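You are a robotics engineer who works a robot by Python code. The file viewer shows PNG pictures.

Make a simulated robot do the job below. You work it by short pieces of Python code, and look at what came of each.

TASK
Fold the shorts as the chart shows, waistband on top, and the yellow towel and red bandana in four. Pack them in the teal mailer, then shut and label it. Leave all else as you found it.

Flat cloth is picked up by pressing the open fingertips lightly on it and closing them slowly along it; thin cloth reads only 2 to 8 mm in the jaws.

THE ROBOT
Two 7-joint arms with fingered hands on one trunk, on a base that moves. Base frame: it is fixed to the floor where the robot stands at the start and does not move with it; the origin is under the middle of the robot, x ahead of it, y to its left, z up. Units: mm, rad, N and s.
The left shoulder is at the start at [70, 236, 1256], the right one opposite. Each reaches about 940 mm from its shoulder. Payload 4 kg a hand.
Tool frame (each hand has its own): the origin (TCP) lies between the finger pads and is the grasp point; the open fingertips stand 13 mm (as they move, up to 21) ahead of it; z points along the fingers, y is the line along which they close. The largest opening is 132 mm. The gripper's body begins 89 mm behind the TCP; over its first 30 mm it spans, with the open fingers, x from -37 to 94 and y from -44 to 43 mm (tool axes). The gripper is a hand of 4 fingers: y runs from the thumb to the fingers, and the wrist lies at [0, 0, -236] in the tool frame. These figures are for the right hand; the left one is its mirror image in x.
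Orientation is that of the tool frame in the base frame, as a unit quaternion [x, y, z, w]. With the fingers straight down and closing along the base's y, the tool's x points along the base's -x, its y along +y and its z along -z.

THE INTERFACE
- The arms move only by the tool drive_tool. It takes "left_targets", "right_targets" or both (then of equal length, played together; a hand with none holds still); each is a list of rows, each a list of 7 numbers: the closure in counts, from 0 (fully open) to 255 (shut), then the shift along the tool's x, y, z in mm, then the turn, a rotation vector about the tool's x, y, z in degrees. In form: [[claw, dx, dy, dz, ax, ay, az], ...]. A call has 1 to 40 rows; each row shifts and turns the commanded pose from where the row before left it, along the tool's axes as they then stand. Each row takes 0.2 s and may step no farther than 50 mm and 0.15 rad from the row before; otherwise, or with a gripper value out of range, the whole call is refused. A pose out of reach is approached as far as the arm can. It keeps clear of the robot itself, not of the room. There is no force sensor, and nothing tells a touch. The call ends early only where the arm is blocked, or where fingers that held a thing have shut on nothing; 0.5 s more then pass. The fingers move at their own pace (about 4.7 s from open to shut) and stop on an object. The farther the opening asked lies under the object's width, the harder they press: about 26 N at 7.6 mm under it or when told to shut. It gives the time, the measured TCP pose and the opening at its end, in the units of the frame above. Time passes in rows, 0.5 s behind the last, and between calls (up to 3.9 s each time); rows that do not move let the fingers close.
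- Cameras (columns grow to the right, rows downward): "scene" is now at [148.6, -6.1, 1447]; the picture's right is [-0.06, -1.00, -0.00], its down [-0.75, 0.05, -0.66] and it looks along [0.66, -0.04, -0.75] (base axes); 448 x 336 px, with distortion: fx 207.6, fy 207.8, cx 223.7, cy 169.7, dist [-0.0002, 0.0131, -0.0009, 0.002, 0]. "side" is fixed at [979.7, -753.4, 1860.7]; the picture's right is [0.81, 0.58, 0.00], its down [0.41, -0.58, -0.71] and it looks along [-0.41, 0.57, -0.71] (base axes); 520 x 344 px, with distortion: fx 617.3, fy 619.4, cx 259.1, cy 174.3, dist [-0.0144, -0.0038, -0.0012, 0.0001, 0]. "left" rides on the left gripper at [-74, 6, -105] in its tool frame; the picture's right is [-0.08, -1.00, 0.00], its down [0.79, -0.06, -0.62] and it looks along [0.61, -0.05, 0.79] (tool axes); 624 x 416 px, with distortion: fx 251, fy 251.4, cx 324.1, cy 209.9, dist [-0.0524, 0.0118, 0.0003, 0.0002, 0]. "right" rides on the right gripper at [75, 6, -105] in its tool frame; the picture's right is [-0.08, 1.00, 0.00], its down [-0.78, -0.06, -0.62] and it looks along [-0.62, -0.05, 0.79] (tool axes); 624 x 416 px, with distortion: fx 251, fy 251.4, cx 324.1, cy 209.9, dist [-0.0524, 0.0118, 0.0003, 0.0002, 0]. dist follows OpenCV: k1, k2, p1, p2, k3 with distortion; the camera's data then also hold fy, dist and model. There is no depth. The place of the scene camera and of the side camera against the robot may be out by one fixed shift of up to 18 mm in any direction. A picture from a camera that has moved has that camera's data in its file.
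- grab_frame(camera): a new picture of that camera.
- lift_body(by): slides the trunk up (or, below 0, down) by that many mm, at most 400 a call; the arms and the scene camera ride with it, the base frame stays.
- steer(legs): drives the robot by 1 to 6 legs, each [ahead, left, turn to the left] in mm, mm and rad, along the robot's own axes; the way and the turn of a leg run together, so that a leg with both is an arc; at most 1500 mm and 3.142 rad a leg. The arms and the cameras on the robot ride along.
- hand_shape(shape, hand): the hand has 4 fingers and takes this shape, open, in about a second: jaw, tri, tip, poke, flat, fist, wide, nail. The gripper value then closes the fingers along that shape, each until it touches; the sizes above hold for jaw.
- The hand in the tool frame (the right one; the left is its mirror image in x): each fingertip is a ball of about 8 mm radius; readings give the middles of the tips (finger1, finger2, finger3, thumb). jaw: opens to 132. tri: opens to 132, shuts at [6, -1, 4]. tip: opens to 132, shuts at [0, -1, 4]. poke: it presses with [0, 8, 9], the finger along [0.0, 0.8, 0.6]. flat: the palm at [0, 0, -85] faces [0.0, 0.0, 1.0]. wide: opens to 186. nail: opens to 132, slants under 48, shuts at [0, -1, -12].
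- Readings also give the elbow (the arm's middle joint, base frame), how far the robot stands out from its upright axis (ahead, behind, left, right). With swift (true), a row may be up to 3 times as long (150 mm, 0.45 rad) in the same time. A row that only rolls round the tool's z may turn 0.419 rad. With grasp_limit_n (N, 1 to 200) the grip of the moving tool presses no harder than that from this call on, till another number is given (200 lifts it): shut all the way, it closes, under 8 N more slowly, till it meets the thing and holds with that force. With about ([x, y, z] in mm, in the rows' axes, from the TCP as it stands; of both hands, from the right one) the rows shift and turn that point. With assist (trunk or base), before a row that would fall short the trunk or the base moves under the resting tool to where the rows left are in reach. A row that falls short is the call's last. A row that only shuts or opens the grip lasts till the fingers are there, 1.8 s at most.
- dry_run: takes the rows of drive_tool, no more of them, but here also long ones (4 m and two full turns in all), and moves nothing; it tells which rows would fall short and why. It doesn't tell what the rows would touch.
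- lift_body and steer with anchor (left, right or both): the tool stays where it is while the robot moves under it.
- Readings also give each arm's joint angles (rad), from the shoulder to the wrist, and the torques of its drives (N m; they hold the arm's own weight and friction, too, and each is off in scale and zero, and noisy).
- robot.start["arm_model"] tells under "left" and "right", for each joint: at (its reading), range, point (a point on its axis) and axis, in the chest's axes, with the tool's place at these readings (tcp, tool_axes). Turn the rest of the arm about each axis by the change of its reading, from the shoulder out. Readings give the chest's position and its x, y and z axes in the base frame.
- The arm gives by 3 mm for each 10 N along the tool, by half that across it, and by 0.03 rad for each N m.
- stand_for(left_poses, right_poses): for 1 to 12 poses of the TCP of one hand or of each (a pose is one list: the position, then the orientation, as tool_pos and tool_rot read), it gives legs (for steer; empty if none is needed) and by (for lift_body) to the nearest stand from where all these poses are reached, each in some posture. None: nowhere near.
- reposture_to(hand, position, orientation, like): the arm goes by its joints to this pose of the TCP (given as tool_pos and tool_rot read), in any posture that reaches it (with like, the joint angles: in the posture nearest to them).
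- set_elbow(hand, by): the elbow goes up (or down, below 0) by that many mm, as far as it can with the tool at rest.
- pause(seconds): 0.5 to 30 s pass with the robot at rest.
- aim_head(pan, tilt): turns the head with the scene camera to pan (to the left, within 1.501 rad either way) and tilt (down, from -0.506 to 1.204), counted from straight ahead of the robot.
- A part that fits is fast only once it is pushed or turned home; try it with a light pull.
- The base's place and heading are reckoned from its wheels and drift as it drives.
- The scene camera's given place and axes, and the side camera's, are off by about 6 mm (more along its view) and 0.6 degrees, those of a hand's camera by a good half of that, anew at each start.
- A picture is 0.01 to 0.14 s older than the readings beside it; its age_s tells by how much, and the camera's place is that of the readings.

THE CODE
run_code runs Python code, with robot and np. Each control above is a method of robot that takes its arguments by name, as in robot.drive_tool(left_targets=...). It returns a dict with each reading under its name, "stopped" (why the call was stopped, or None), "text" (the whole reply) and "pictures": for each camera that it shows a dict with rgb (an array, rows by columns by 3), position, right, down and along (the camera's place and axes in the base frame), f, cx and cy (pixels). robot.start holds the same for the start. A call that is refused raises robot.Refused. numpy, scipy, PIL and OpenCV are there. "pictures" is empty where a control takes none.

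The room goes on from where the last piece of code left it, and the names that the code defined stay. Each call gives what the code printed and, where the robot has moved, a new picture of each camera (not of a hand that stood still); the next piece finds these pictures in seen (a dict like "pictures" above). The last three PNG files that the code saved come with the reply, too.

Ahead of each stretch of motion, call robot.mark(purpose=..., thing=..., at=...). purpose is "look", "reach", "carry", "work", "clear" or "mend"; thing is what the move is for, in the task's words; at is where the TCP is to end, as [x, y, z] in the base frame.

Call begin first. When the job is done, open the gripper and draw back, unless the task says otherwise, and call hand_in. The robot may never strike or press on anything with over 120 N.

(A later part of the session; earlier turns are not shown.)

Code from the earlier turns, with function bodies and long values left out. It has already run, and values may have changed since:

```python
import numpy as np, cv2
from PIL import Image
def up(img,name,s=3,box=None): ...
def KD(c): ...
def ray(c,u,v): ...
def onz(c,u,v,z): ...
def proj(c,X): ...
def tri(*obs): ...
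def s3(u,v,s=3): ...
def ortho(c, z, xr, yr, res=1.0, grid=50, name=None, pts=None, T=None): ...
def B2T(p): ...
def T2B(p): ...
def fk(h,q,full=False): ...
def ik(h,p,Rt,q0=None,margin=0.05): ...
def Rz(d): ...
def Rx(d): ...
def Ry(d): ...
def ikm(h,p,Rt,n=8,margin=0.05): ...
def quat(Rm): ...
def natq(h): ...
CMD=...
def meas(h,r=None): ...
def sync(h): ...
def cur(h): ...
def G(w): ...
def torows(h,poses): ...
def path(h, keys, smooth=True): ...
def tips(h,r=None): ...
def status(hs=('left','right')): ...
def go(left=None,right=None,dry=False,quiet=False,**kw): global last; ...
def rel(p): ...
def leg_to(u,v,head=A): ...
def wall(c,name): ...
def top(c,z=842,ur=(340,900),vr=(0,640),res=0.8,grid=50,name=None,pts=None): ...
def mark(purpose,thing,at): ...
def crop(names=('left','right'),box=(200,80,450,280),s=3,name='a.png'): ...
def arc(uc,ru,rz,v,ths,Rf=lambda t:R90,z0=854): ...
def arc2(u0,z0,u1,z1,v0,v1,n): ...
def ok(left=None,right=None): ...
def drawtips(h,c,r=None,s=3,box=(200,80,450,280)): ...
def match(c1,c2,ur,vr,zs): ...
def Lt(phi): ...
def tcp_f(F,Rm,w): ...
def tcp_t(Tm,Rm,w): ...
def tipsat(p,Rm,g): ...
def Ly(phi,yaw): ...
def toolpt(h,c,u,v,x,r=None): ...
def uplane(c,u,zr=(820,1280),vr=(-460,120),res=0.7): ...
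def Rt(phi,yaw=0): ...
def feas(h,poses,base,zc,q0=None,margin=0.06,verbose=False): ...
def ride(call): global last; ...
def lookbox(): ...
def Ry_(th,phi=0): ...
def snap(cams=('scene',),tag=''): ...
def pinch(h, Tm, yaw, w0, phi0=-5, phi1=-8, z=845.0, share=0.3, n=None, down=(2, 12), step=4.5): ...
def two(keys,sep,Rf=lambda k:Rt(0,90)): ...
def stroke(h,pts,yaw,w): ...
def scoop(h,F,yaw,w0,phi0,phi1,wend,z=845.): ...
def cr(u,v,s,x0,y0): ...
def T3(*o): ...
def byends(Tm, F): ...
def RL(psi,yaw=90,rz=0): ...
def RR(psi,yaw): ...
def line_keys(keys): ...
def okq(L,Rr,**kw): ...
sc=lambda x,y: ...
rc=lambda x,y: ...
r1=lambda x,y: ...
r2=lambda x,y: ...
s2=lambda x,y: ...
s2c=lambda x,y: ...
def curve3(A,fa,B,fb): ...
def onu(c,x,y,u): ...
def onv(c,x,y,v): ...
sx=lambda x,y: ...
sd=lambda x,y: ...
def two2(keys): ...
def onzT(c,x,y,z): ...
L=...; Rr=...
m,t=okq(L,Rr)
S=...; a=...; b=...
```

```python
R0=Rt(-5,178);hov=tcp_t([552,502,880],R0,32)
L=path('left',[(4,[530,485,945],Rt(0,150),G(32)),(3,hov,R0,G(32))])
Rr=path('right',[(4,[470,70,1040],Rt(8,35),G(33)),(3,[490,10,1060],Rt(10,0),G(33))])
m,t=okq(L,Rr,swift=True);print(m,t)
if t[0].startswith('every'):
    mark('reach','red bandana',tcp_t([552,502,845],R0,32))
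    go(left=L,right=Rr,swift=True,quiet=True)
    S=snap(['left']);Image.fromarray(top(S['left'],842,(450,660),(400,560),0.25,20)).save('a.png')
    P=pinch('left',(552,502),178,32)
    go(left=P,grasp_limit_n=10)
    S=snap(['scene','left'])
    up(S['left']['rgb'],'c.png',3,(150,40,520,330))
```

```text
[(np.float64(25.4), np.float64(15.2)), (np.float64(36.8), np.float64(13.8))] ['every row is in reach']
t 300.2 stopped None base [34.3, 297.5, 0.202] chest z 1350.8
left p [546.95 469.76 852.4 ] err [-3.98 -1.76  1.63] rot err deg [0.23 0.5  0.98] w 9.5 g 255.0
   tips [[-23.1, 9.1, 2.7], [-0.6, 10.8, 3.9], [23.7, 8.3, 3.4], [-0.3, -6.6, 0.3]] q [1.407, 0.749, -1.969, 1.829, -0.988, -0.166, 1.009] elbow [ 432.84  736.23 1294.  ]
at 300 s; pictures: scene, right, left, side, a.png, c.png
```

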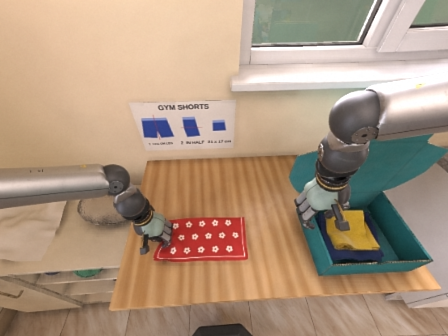

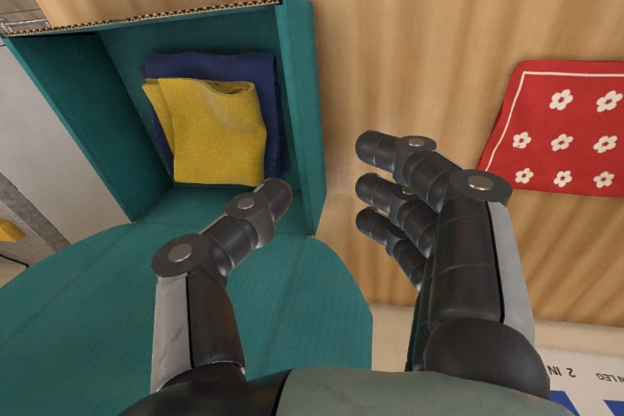

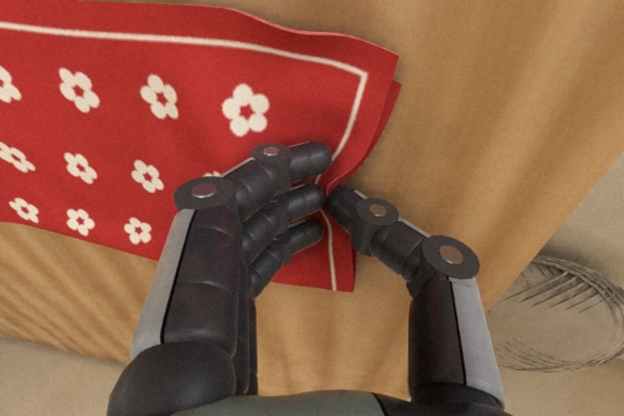

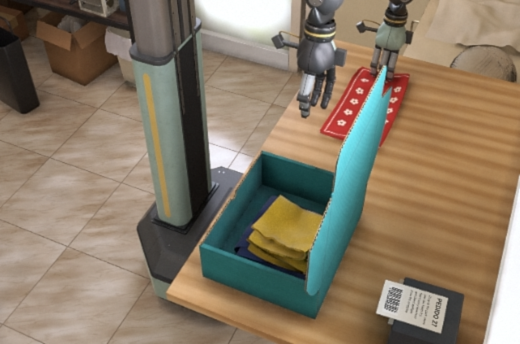

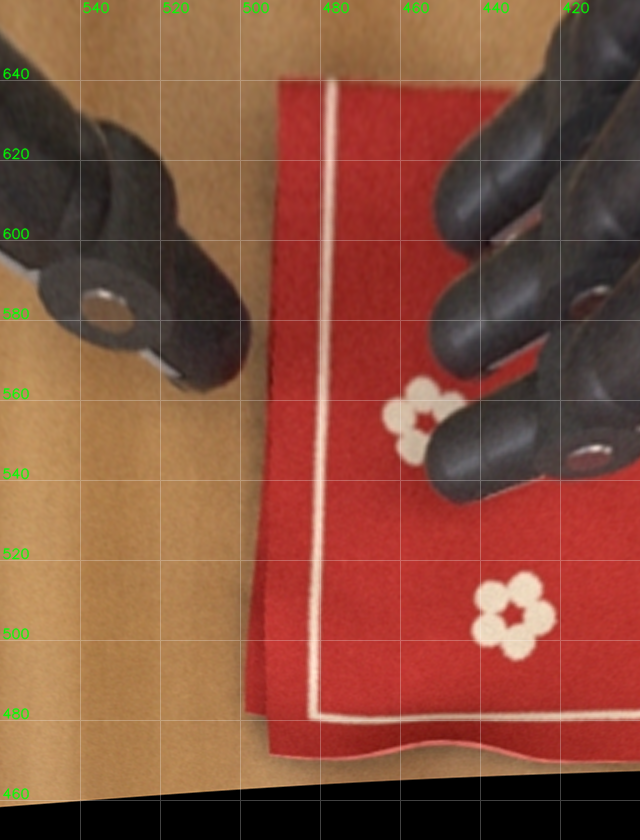

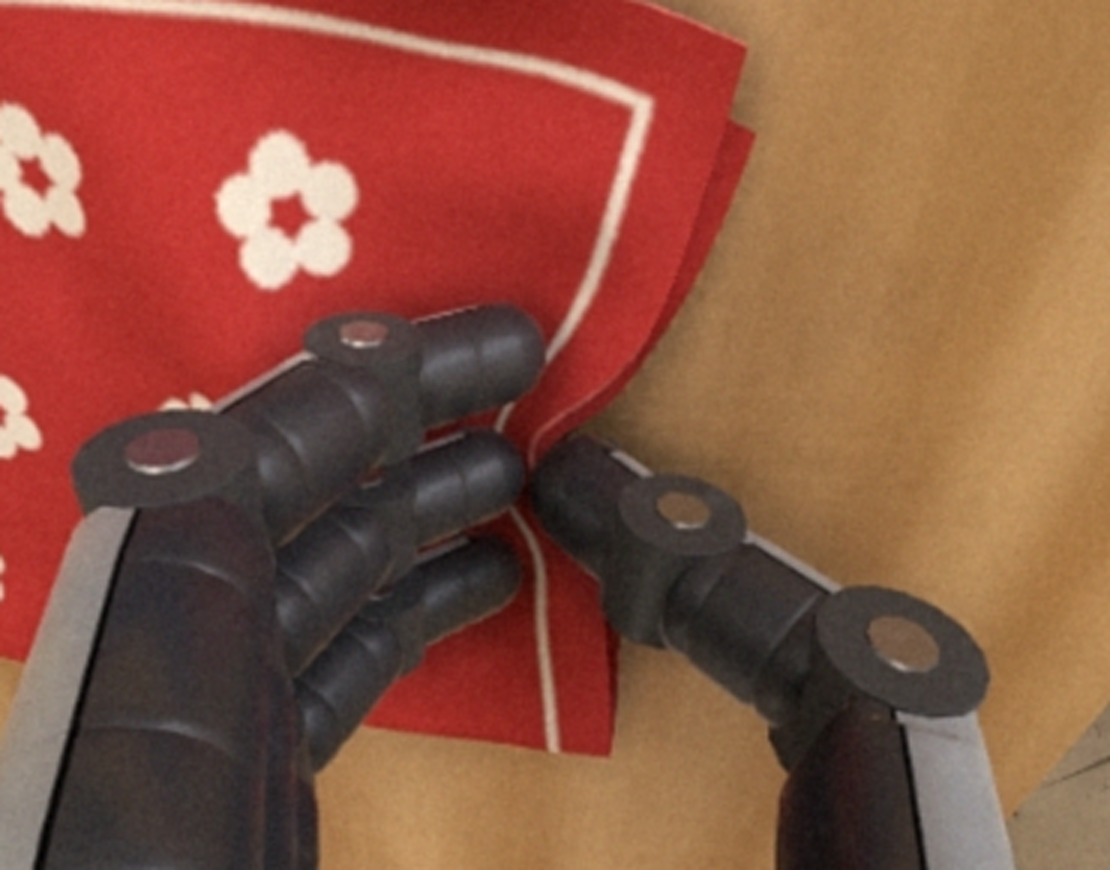

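```python
up(S['left']['rgb'],'a.png',10,(290,150,390,240))
p,Rm,g=cur('left')
L=path('left',[(1,p+[0,0,1],None,255),(2,p+[0,-3,10],Rt(-6,178),255),(3,[550,452,895],Rt(-2,178),255)])
mark('work','red bandana',[541,205,868])
go(left=L,grasp_limit_n=10)
S=snap(['scene','left','side'])
up(S['left']['rgb'],'c.png',3,(150,40,520,330))
up(S['side']['rgb'],'b.png',8,(320,30,440,150))
```

```text
t 301.9 stopped None base [34.3, 297.5, 0.202] chest z 1350.1
left p [546.54 449.72 895.6 ] err [-3.46 -2.28  0.6 ] rot err deg [0.23 0.62 1.09] w 0.4 g 255.0
   tips [[-22.7, 4.3, 3.9], [-0.6, 8.5, 4.4], [22.5, 3.9, 3.1], [0.2, -3.8, 0.9]] q [1.506, 0.641, -1.951, 1.894, -1.159, -0.161, 1.208] elbow [ 458.82  705.06 1320.  ]
at 302 s; pictures: scene, left, side, a.png, c.png, b.png
```

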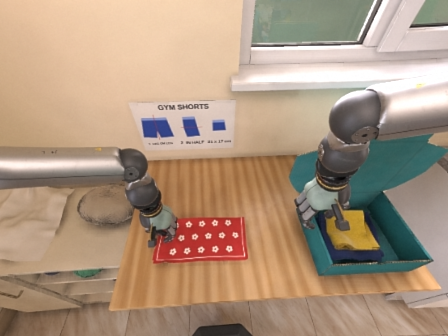

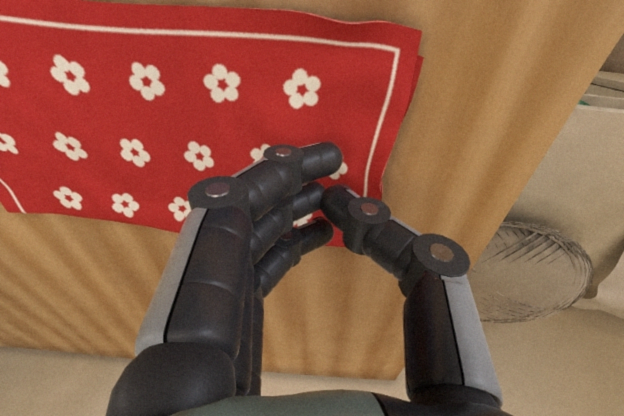

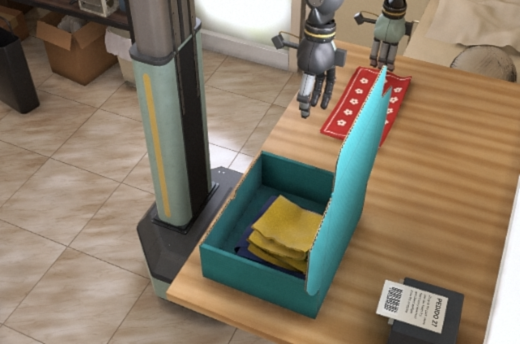

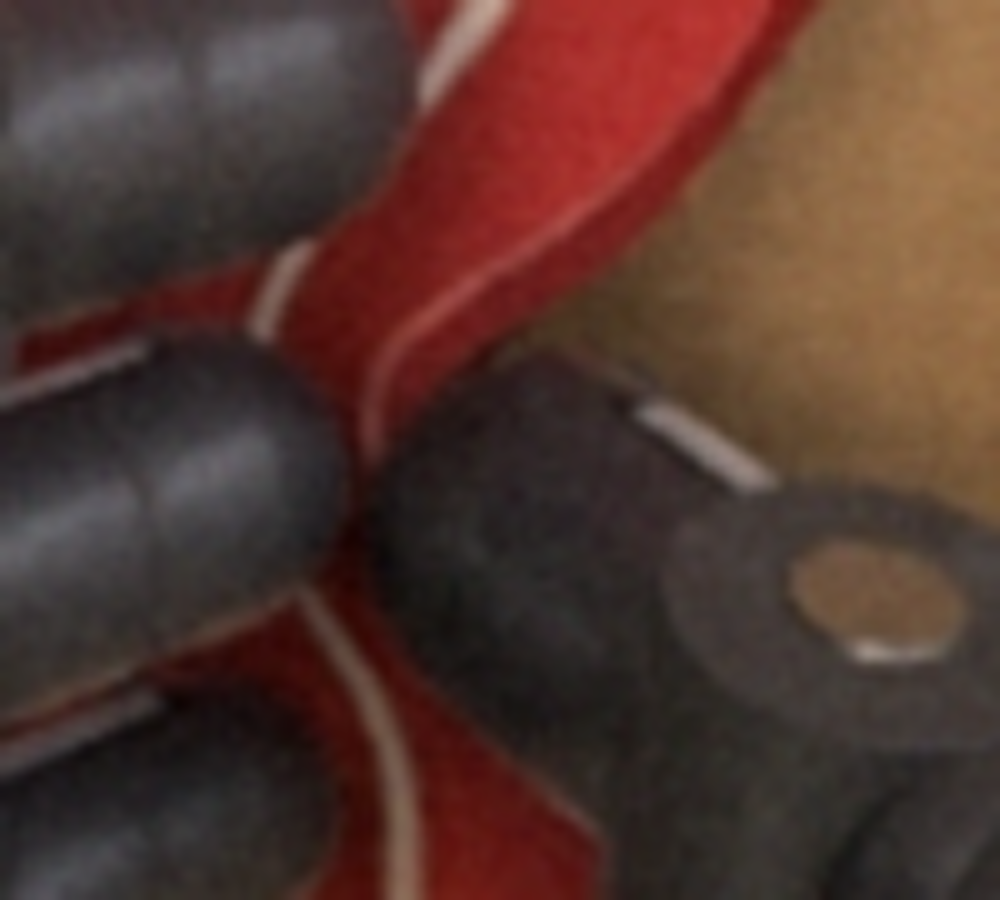

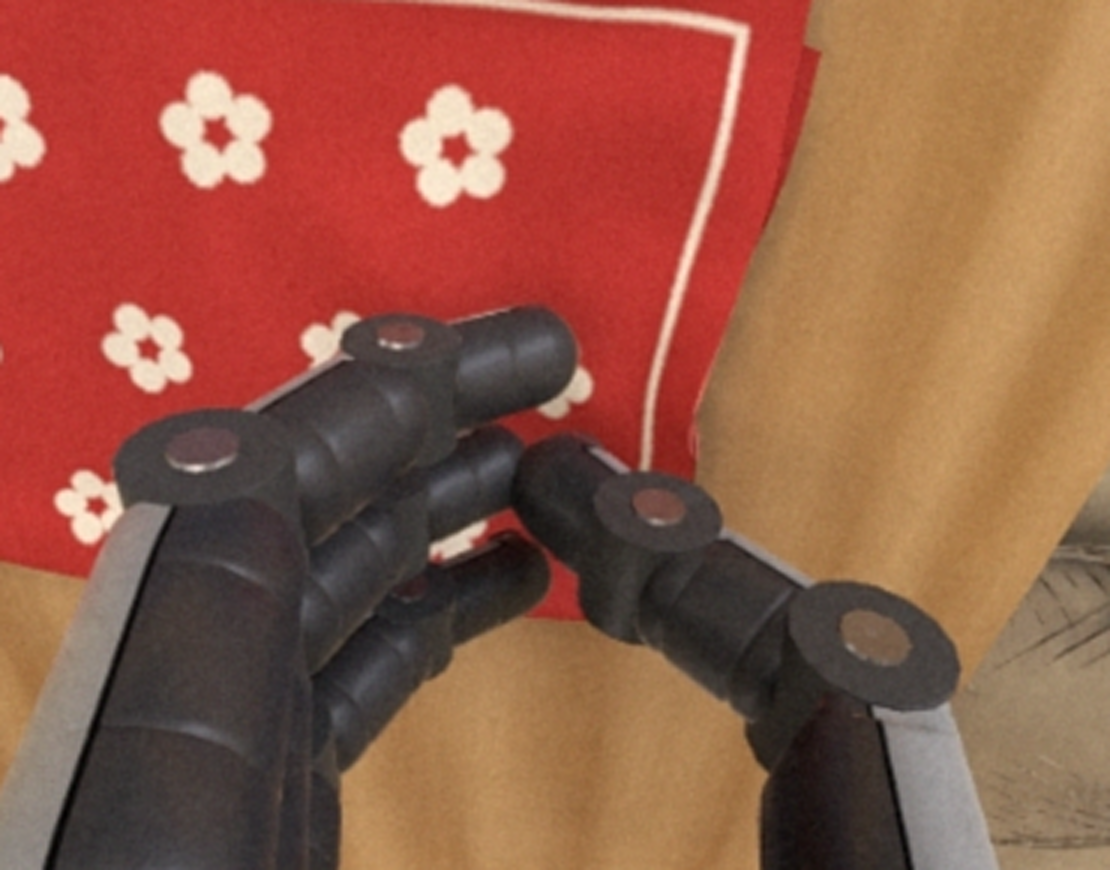

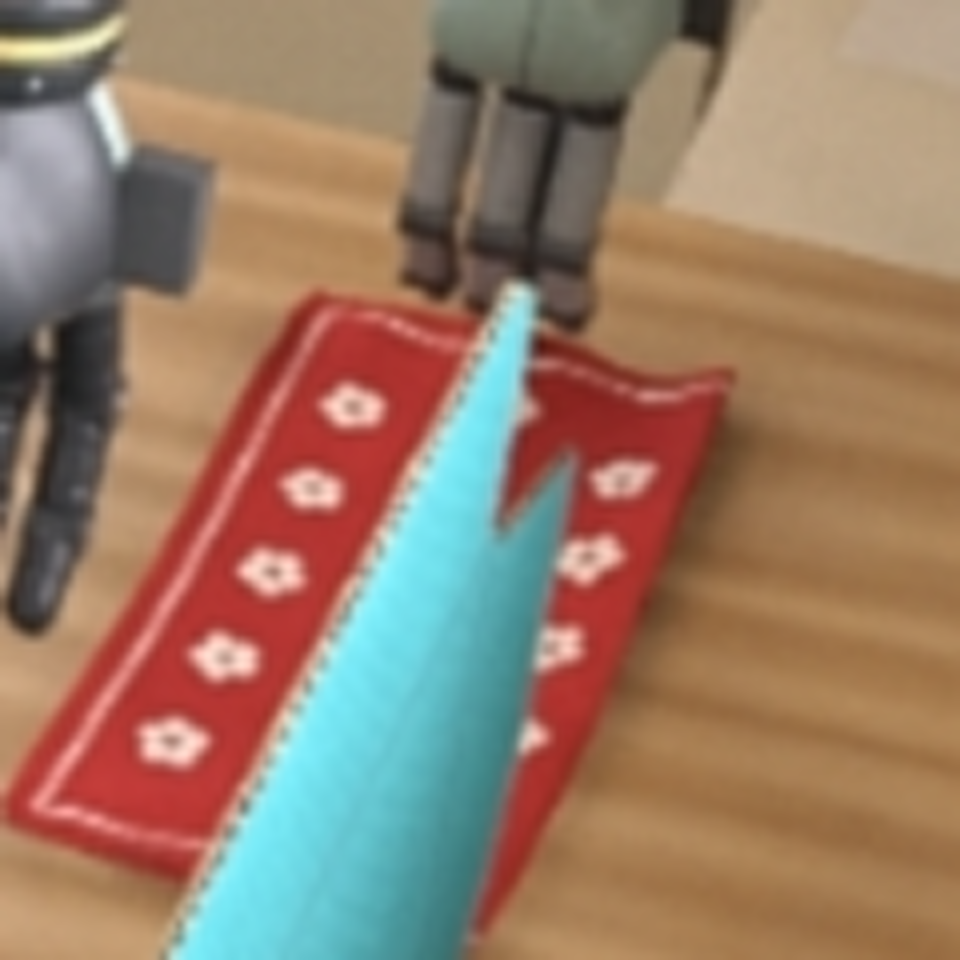

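```python
print([onzT(S['left'],*p,843) for p in [(421,30),(423,57),(400,130),(382,188),(345,246)]])
R0=Rt(0,178);Tm=(553,503)
L=path('left',[(3,tcp_t([553,500,876],R0,22),R0,G(22)),(2,tcp_t([*Tm,866],R0,31),R0,G(31))])
mark('mend','red bandana',tcp_t([*Tm,846],R0,31))
go(left=L,quiet=True)
S=snap(['left']);Image.fromarray(top(S['left'],843,(450,660),(400,560),0.25,20)).save('a.png');status(('left',))
```

```text
[array([473.4, 492.9, 843. ]), array([485.5, 497.3, 843. ]), array([526.9, 493.8, 843. ]), array([571.1, 490.4, 843. ]), array([634. , 469.2, 843. ])]
t 303.4 stopped None base [34.3, 297.6, 0.202] chest z 1350.2
left p [547.11 476.36 869.8 ] err [-5.02 -1.65  0.3 ] rot err deg [0.21 0.78 1.1 ] w 29.2 g 195.0
   tips [[-22.3, 23.1, 5.4], [-0.1, 22.8, 4.7], [23.1, 22.2, 5.1], [0.1, -24.5, 3.6]] q [1.468, 0.661, -1.983, 1.847, -1.138, -0.195, 1.143] elbow [ 453.13  711.56 1308.  ]
at 303 s; pictures: scene, left, side, a.png
```

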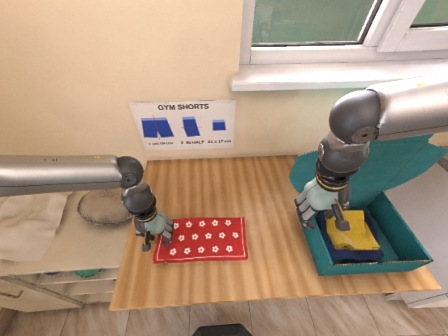

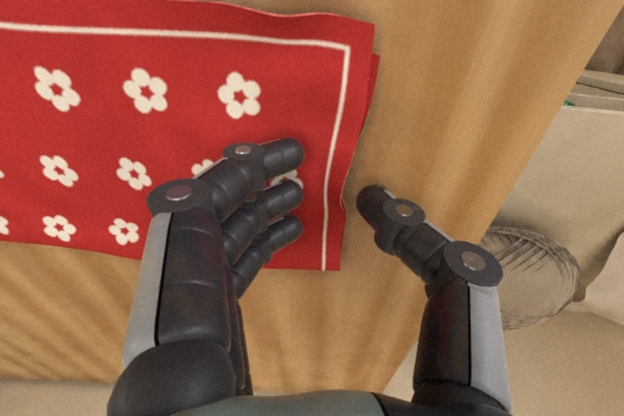

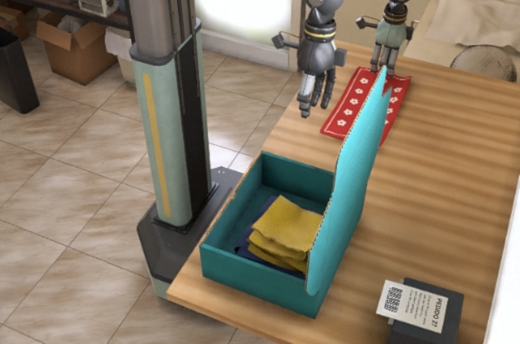

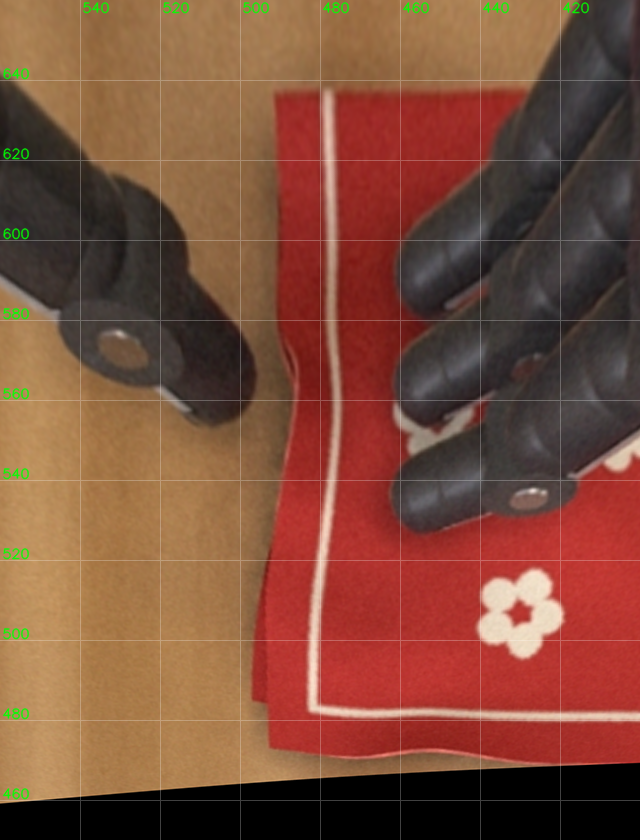

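```python
P=pinch('left',(555,499),178,31,phi0=0,phi1=-2,z=845.5,share=0.5,down=(1,10))
go(left=P,grasp_limit_n=10)
S=snap(['scene','left'])
up(S['left']['rgb'],'c.png',6,(240,110,420,290))
```

```text
t 306.3 stopped None base [34.3, 297.5, 0.202] chest z 1351.3
left p [549.95 471.89 854.4 ] err [-4.18 -2.26  4.3 ] rot err deg [-0.02  0.42  0.74] w 0.0 g 255.0
   tips [[-22.4, 3.8, 5.0], [-0.5, 7.4, 5.0], [22.4, 3.7, 4.6], [0.6, -11.7, 3.7]] q [1.44, 0.665, -2.0, 1.812, -1.065, -0.197, 1.089] elbow [ 451.14  712.79 1300.8 ]
at 307 s; pictures: scene, left, side, c.png
```

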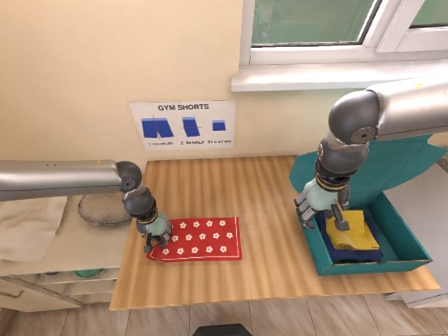

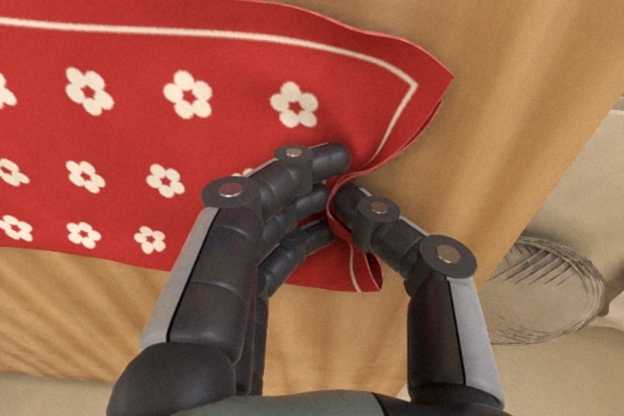

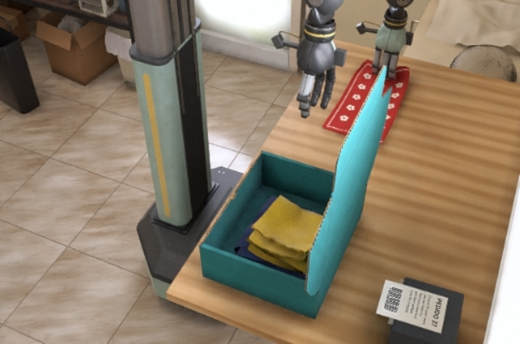

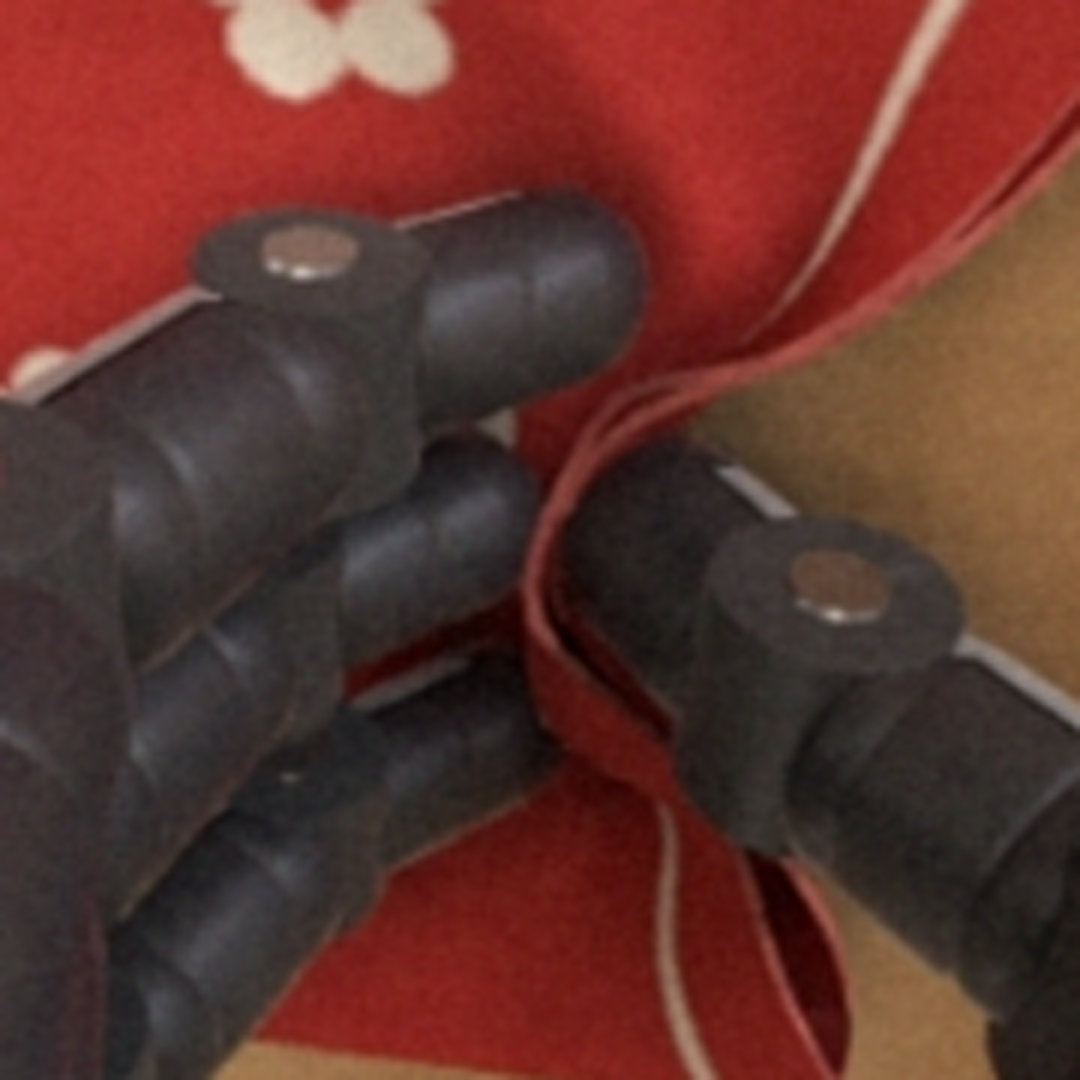

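```python
S=snap(['scene','right'])
Image.fromarray(top(S['right'],843,(430,680),(150,400),0.4,20)).save('a.png')
p,Rm,g=cur('left')
L=path('left',[(2,p+[0,-4,14],Rt(-2,178),255),(2,[553,450,900],Rt(0,178),255),(2,[552,405,942],Rt(3,178),255),(2,[550,345,958],Rt(8,178),255),(2,[548,290,940],Rt(14,178),255),(2,[546,250,905],Rt(20,178),255)])
m,t=okq(L,None);print(m,t)
mark('work','red bandana',[545,215,868])
go(left=L,grasp_limit_n=10)
S=snap(['scene','left','side','right'])
up(S['left']['rgb'],'c.png',3,(150,20,520,330))
up(S['side']['rgb'],'b.png',8,(300,30,420,160))
```

```text
[(np.float64(31.8), np.float64(3.0))] ['every row is in reach']
t 310.5 stopped None base [34.3, 297.5, 0.202] chest z 1350.5
left p [545.06 247.54 905.2 ] err [-0.94 -2.46  0.2 ] rot err deg [-0.13  0.81  0.94] w 0.0 g 255.0
   tips [[-22.8, -1.9, 3.2], [0.2, 8.9, 6.2], [23.3, -0.3, 2.9], [0.0, -7.8, 2.8]] q [1.62, -0.34, -2.182, 1.278, -1.328, 0.241, 1.571] elbow [ 484.18  380.1  1348.1 ]
at 311 s; pictures: scene, left, side, a.png, c.png, b.png
```

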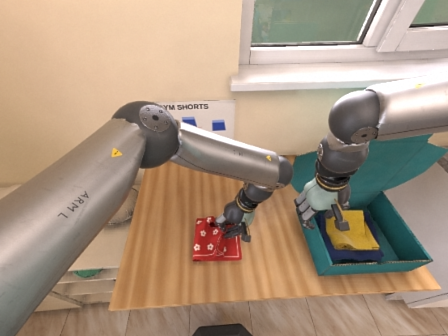

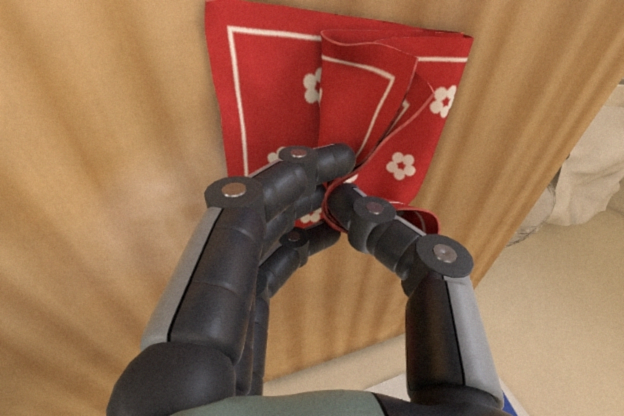

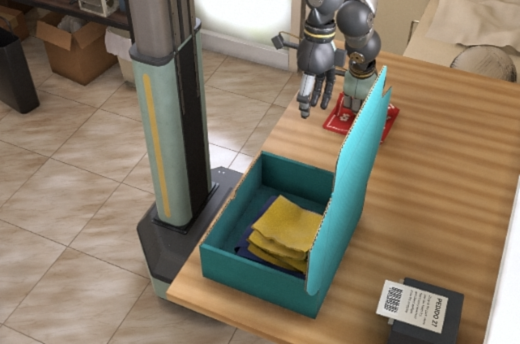

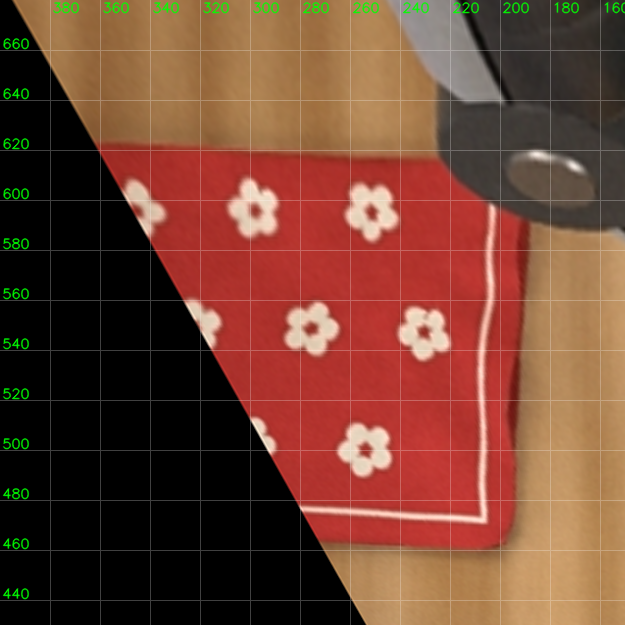

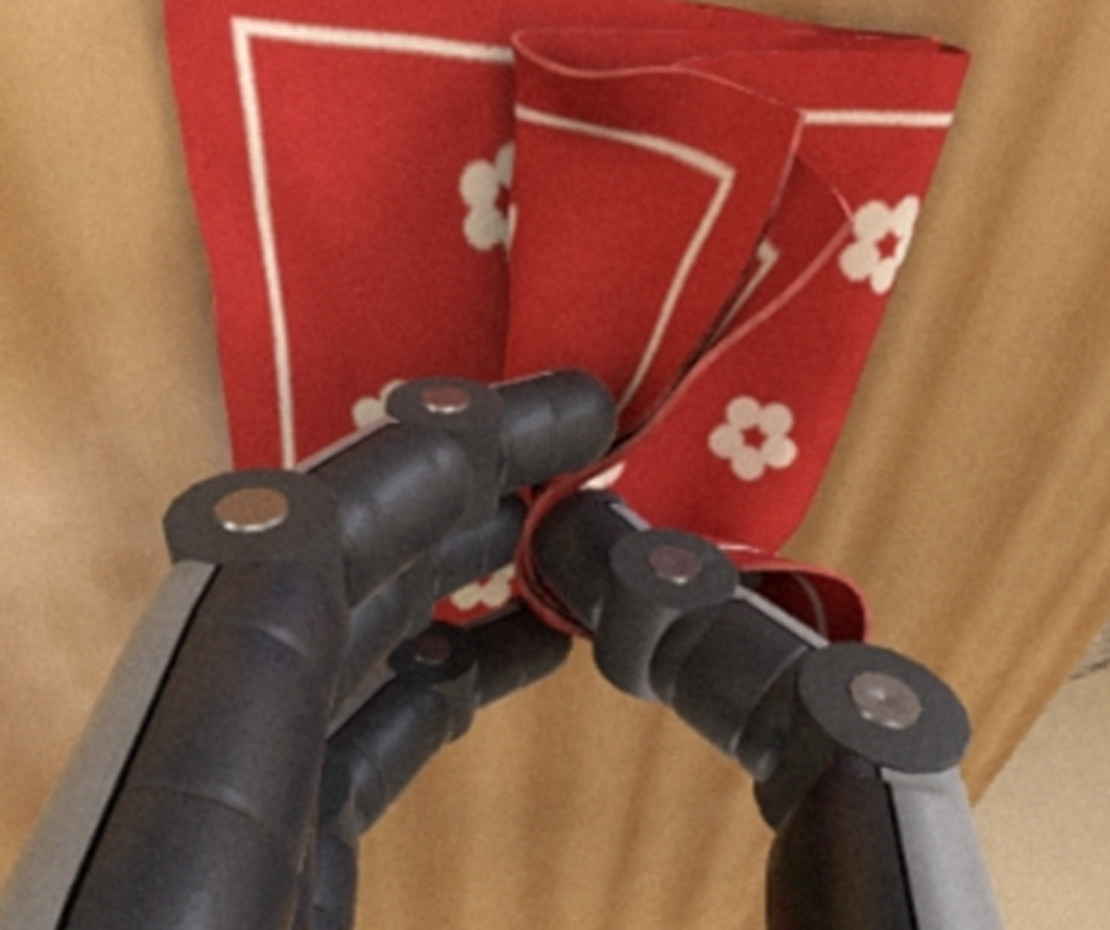

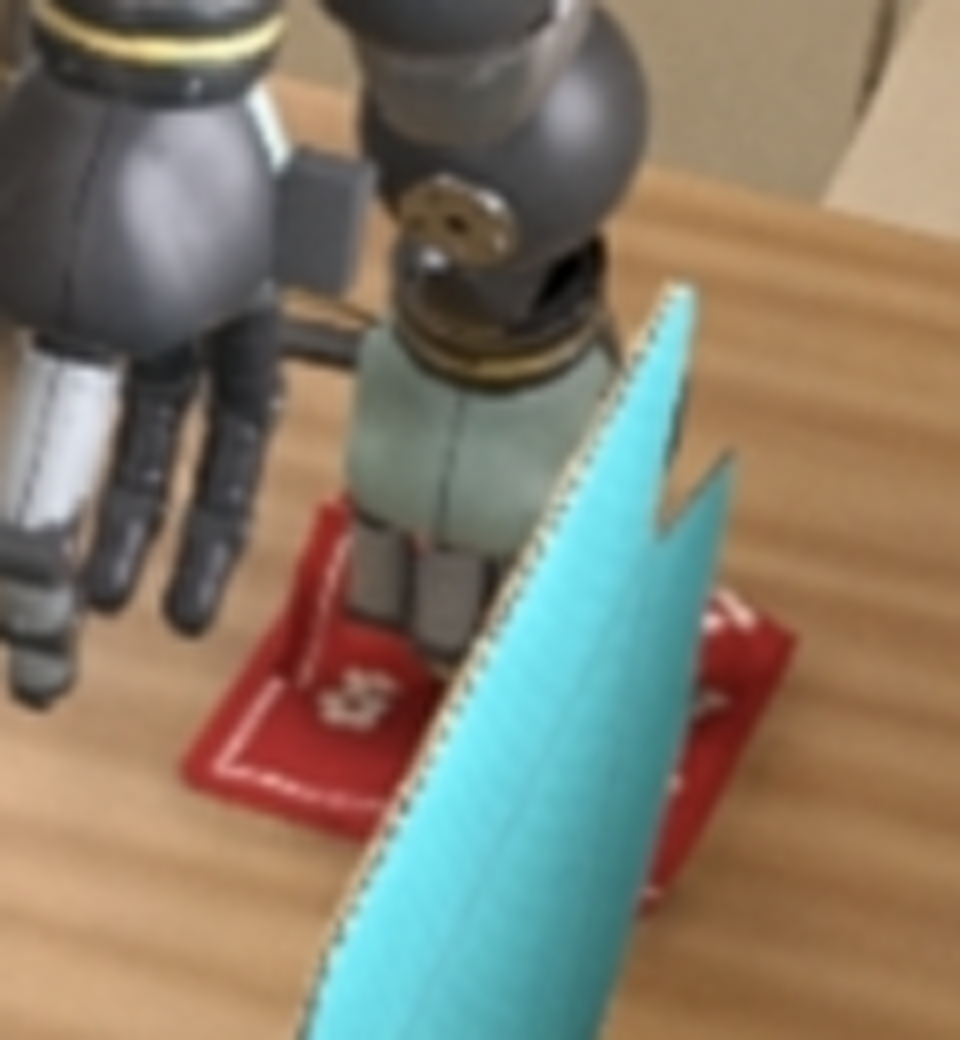

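```python
for phi in (22,28,34,40):
    L=path('left',[(2,[545,228,882],Rt((20+phi)/2,178),255),(2,[544,213,866],Rt(phi,178),255),(3,[544,198,866],Rt(phi-2,178),G(16))])
    print(phi,okq(L,None))
for vv in (360,330):
    R0=Rt(11,-2);Rr=path('right',[(9,tcp_f([545,vv,900],R0,33),R0,G(33))])
    keep=dict(CMD['right']);
    sc_=[(tcp_f([545,vv,845],R0,33),R0,G(33)),(tcp_f([545,vv-15,852],Rt(19,-2),20),Rt(19,-2),G(20)),(tcp_f([545,vv-28,857],Rt(28,-2),7),Rt(28,-2),G(0))]
    print(vv,robot.dry_run(right_targets=torows('right',Rr+sc_))['text'][:300])
```

```text
22 ([(np.float64(17.3), np.float64(0.7))], ['left hand would fall short: row 2, 3, 4, 5, 6, 7 (row 2: the arm would meet the other arm; short by 7.0 mm and 0.0 rad; no clear posture reaches the last pose from here; it does with the base -71.0 mm ahead and -71.0 to the left; '])
28 ([(np.float64(17.3), np.float64(2.0))], ['left hand would fall short: row 2, 3, 4, 5, 6, 7 (row 2: the arm would meet the other arm; short by 15.0 mm and 0.035 rad; no clear posture reaches the last pose from here; it does with the base -71.0 mm ahead and -71.0 to the lef'])
34 ([(np.float64(17.3), np.float64(3.5))], ['left hand would fall short: row 1, 2, 3, 4, 6 (row 1: the arm would meet the other arm; short by 5.0 mm and 0.017 rad; no clear posture reaches the last pose from here; it does with the base -71.0 mm ahead and -71.0 to the left; i'])
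40 ([(np.float64(17.3), np.float64(5.0))], ['left hand would fall short: row 1, 2, 3, 4, 6 (row 1: joint 2 at its end (1 is at the shoulder); short by 8.0 mm and 0.035 rad; no clear posture reaches the last pose from here; it does with the base 0.0 mm ahead and -200.0 to the'])
360 right hand would fall short: row 2, 3, 4, 5, 6, 7, 8, 9, 10, 11, 12 (row 2: the arm would meet the other arm; short by 43.0 mm and 0.0 rad; no clear posture reaches the last pose from here; it does with the base 141.0 mm ahead and 141.0 to the left and the trunk moved by -150.0; it does with the too
330 right hand would fall short: row 2, 3, 4, 5, 6, 7, 8, 9, 10, 11, 12 (row 2: the arm would meet the other arm; short by 37.0 mm and 0.0 rad; the last pose is in reach with the trunk moved by 50.0 mm; with assist the robot looks for a place from which the rows are in reach)
right fingertips at the las
at 311 s; pictures: scene, side
```

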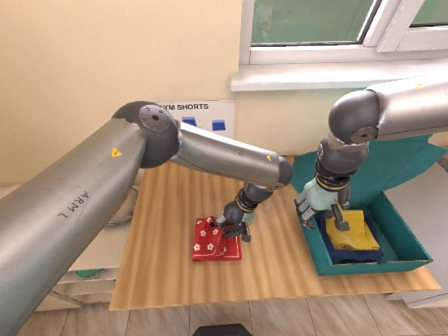

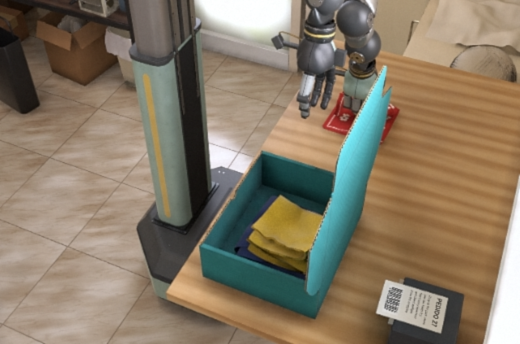

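```python
Rr=path('right',[(3,[470,-90,1075],Rt(4,0),G(33))])
for phi in (24,28,32,36):
    L=path('left',[(2,[545,230,884],Rt((20+phi)/2-1,178),255),(2,[544,214,866],Rt(phi,178),255),(3,[544,200,866],Rt(phi-3,178),G(16))])
    print(phi,okq(L,Rr))
```

```text
24 ([(np.float64(15.2), np.float64(1.5)), (np.float64(34.4), np.float64(2.0))], ['left hand would fall short: row 3, 4 (row 3: joint 2, 5 at its end (1 is at the shoulder); short by 12.0 mm and 0.017 rad; no clear posture reaches the last pose from here; it does with the base -71.0 mm ahead and -71.0 to the lef'])
28 ([(np.float64(15.2), np.float64(2.5)), (np.float64(34.4), np.float64(2.0))], ['left hand would fall short: row 2, 3, 4 (row 2: joint 2, 5 at its end (1 is at the shoulder); short by 7.0 mm and 0.017 rad; no clear posture reaches the last pose from here; it does with the base -71.0 mm ahead and -71.0 to the l'])
32 ([(np.float64(15.2), np.float64(3.5)), (np.float64(34.4), np.float64(2.0))], ['left hand would fall short: row 2, 3, 4 (row 2: joint 2, 5 at its end (1 is at the shoulder); short by 12.0 mm and 0.035 rad; no clear posture reaches the last pose from here; it does with the base -71.0 mm ahead and -71.0 to the '])
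36 ([(np.float64(15.2), np.float64(4.5)), (np.float64(34.4), np.float64(2.0))], ['left hand would fall short: row 2, 3, 4 (row 2: joint 2, 5 at its end (1 is at the shoulder); short by 15.0 mm and 0.07 rad; no clear posture reaches the last pose from here; it does with the base 0.0 mm ahead and -200.0 to the le'])
at 311 s; pictures: scene, side
```

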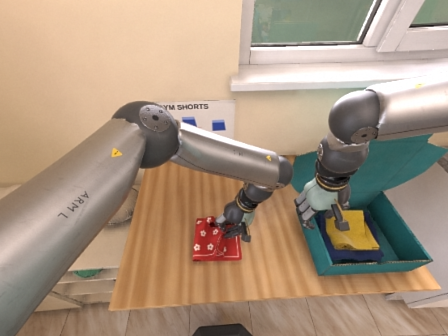

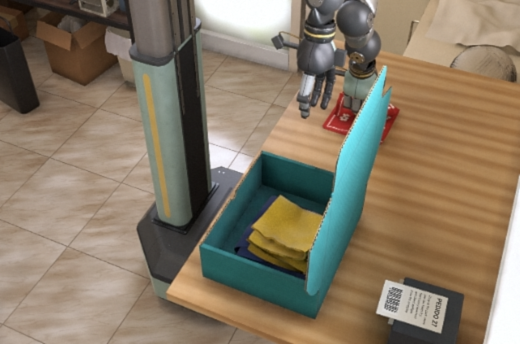

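```python
Rr=path('right',[(3,[470,-70,1075],Rt(4,0),G(33))])
for phi in (20,18,16,14):
    L=path('left',[(2,[545,232,884],Rt((20+phi)/2,178),255),(2,[544,216,866],Rt(phi,178),255),(3,[544,205,866],Rt(phi-5,178),G(16)),(2,[544,192,866],Rt(phi-12,178),G(26))])
    r=okq(L,Rr);print(phi,r)
    if r[1][0].startswith('every'): break
print(robot.start['arm_model']['left'].keys())
print([j['range'] for j in robot.start['arm_model']['left']['joints']] if 'joints' in robot.start['arm_model']['left'] else robot.start['arm_model']['left'])
```

```text
20 ([(np.float64(14.5), np.float64(3.5)), (np.float64(27.9), np.float64(2.0))], ['left hand would fall short: row 4 (row 4: joint 2, 5 at its end (1 is at the shoulder); short by 6.0 mm and 0.0 rad; another posture of the arm reaches the last pose; with assist the robot looks for a place from which the rows are'])
18 ([(np.float64(14.5), np.float64(3.5)), (np.float64(27.9), np.float64(2.0))], ['every row is in reach'])
dict_keys(['at', 'range', 'point', 'axis', 'slides', 'tcp', 'tool_axes'])
{'at': [-0.79535, 2.32827, 0.66584, 1.81148, -1.17391, 0.42045, -2.29441], 'range': [[-1.15192, 2.96706], [-0.40143, 2.56563], [-2.56563, 2.56563], [0.03491, 2.51327], [-1.46608, 1.46608], [-2.00713, 2.00713], [-3.00197, 3.00197]], 'point': [[66.2, 162.6, 0.4], [66.2, 235.8, 0.4], [117.2, 311.5, 50.7], [263.5, 474.9, 160.3], [489.5, 329.9, 74.3], [513.6, 351.2, 2.8], [513.6, 351.3, -52.2]], 'axis': [[0.0, -1.0, 0.0002], [0.7022, -0.0002, -0.712], [-0.4892, -0.7267, -0.4822], [0.0269, 0.5401, -0.8412], [-0.6828, -0.6046, -0.41], [-0.6629, 0.7487, 0.0], [-0.0015, -0.0013, 1.0]], 'slides': [False, False, False, False, False, False, False], 'tcp': [513.9, 351.5, -233.6], 'tool_axes': [[-1.0, -0.0011, -0.0015], [-0.0011, 1.0, 0.0013], [0.0015, 0.0013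, -1.0]]}
at 311 s; pictures: scene, side
```

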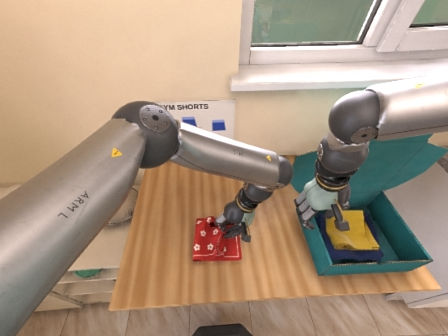

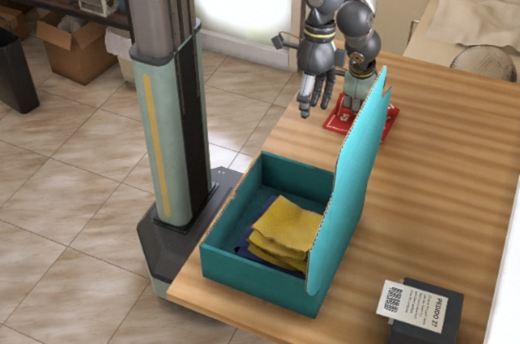

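```python
phi=18
L=path('left',[(2,[542,232,884],Rt(19,178),255),(2,[540,217,867],Rt(phi,178),255)])
go(left=L,right=Rr)
S=snap(['scene','left'])
up(S['left']['rgb'],'a.png',3,(150,0,520,310))
print([onzT(S['left'],*p,843) for p in [(206,2)]])
```

```text
t 312.6 stopped None base [34.3, 297.6, 0.202] chest z 1350.6
left p [539.99 214.99 867.  ] err [-0.01 -2.01  0.  ] rot err deg [-0.    0.62  0.99] w 0.0 g 255.0
   tips [[-22.8, -1.9, 3.2], [0.2, 8.9, 6.2], [23.3, -0.3, 2.9], [0.0, -7.8, 2.8]] q [1.468, -0.4, -2.149, 1.089, -1.361, 0.143, 1.494] elbow [ 470.79  361.44 1302.  ]
right p [ 469.05  -70.74 1075.1 ] err [-0.95 -0.74  0.1 ] rot err deg [-0.03  0.07  0.03] w 32.9 g 191.0
   tips [[22.9, 25.2, 6.2], [-0.5, 25.0, 4.7], [-22.9, 25.0, 5.2], [-0.2, -26.0, 3.9]] q [2.323, 1.183, -2.306, 2.342, -1.435, 0.136, 1.065] elbow [ 289.4  -262.65 1440.1 ]
[array([462.9, 172.2, 843. ])]
at 313 s; pictures: scene, right, left, side, a.png
```

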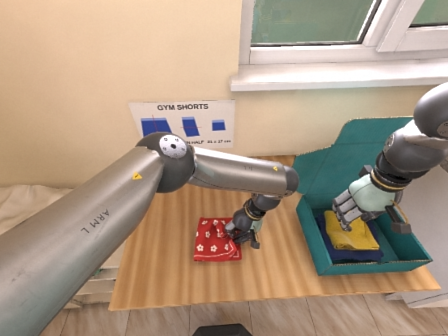

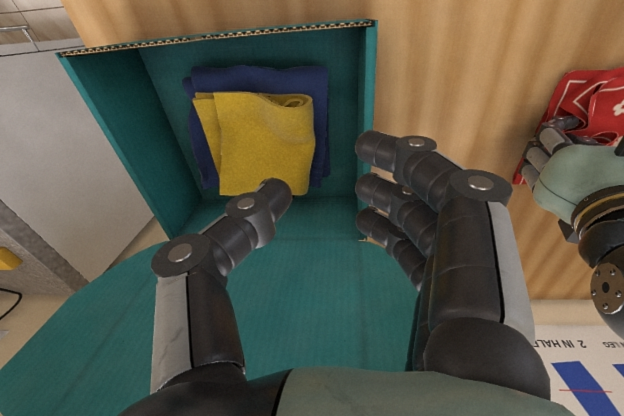

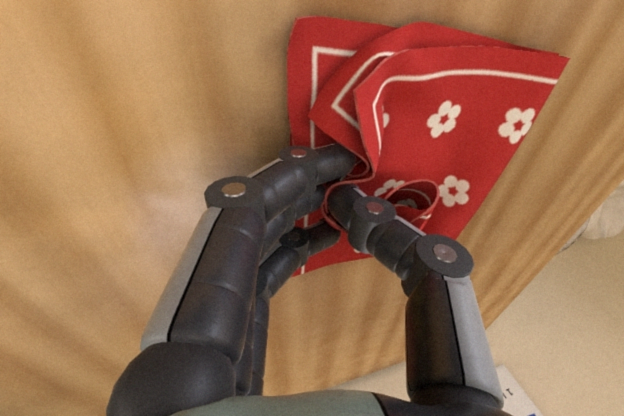

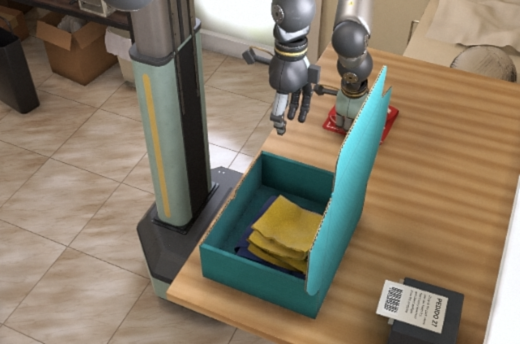

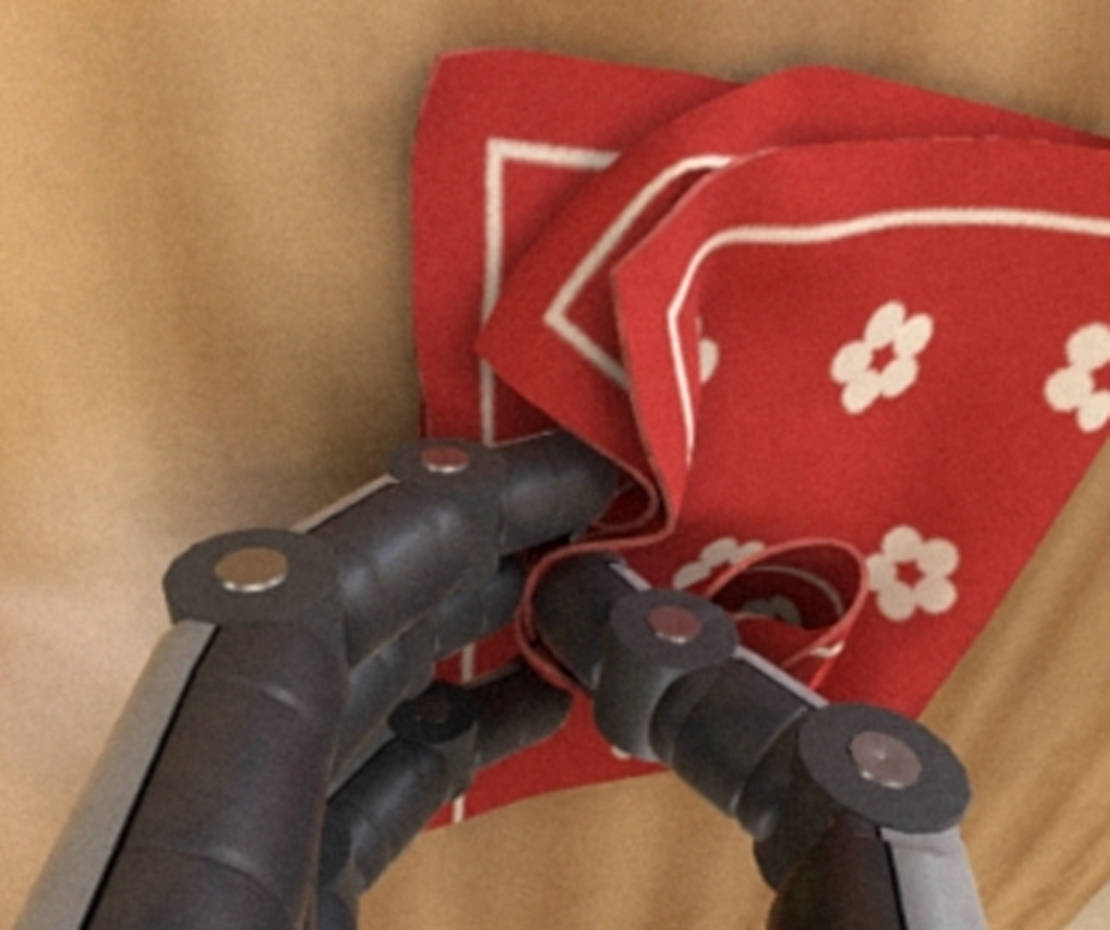

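```python
L=path('left',[(3,[540,206,867],Rt(13,178),G(16)),(3,[540,193,868],Rt(6,178),G(30))])
go(left=L)
S=snap(['scene','left','right'])
up(S['left']['rgb'],'a.png',3,(200,0,570,310))
up(S['scene']['rgb'],'b.png',12,(180,205,265,275))
```

```text
t 314.3 stopped None base [34.3, 297.6, 0.202] chest z 1350.6
left p [539.8  190.62 869.1 ] err [-0.2  -2.38  1.1 ] rot err deg [0.31 0.78 0.93] w 27.2 g 197.0
   tips [[-23.3, 21.7, 5.0], [0.1, 21.4, 4.9], [23.6, 22.0, 5.7], [-0.4, -22.6, 3.5]] q [1.48, -0.248, -2.047, 1.264, -1.22, 0.056, 1.52] elbow [ 491.76  408.04 1307.1 ]
at 314 s; pictures: scene, left, side, a.png, b.png
```

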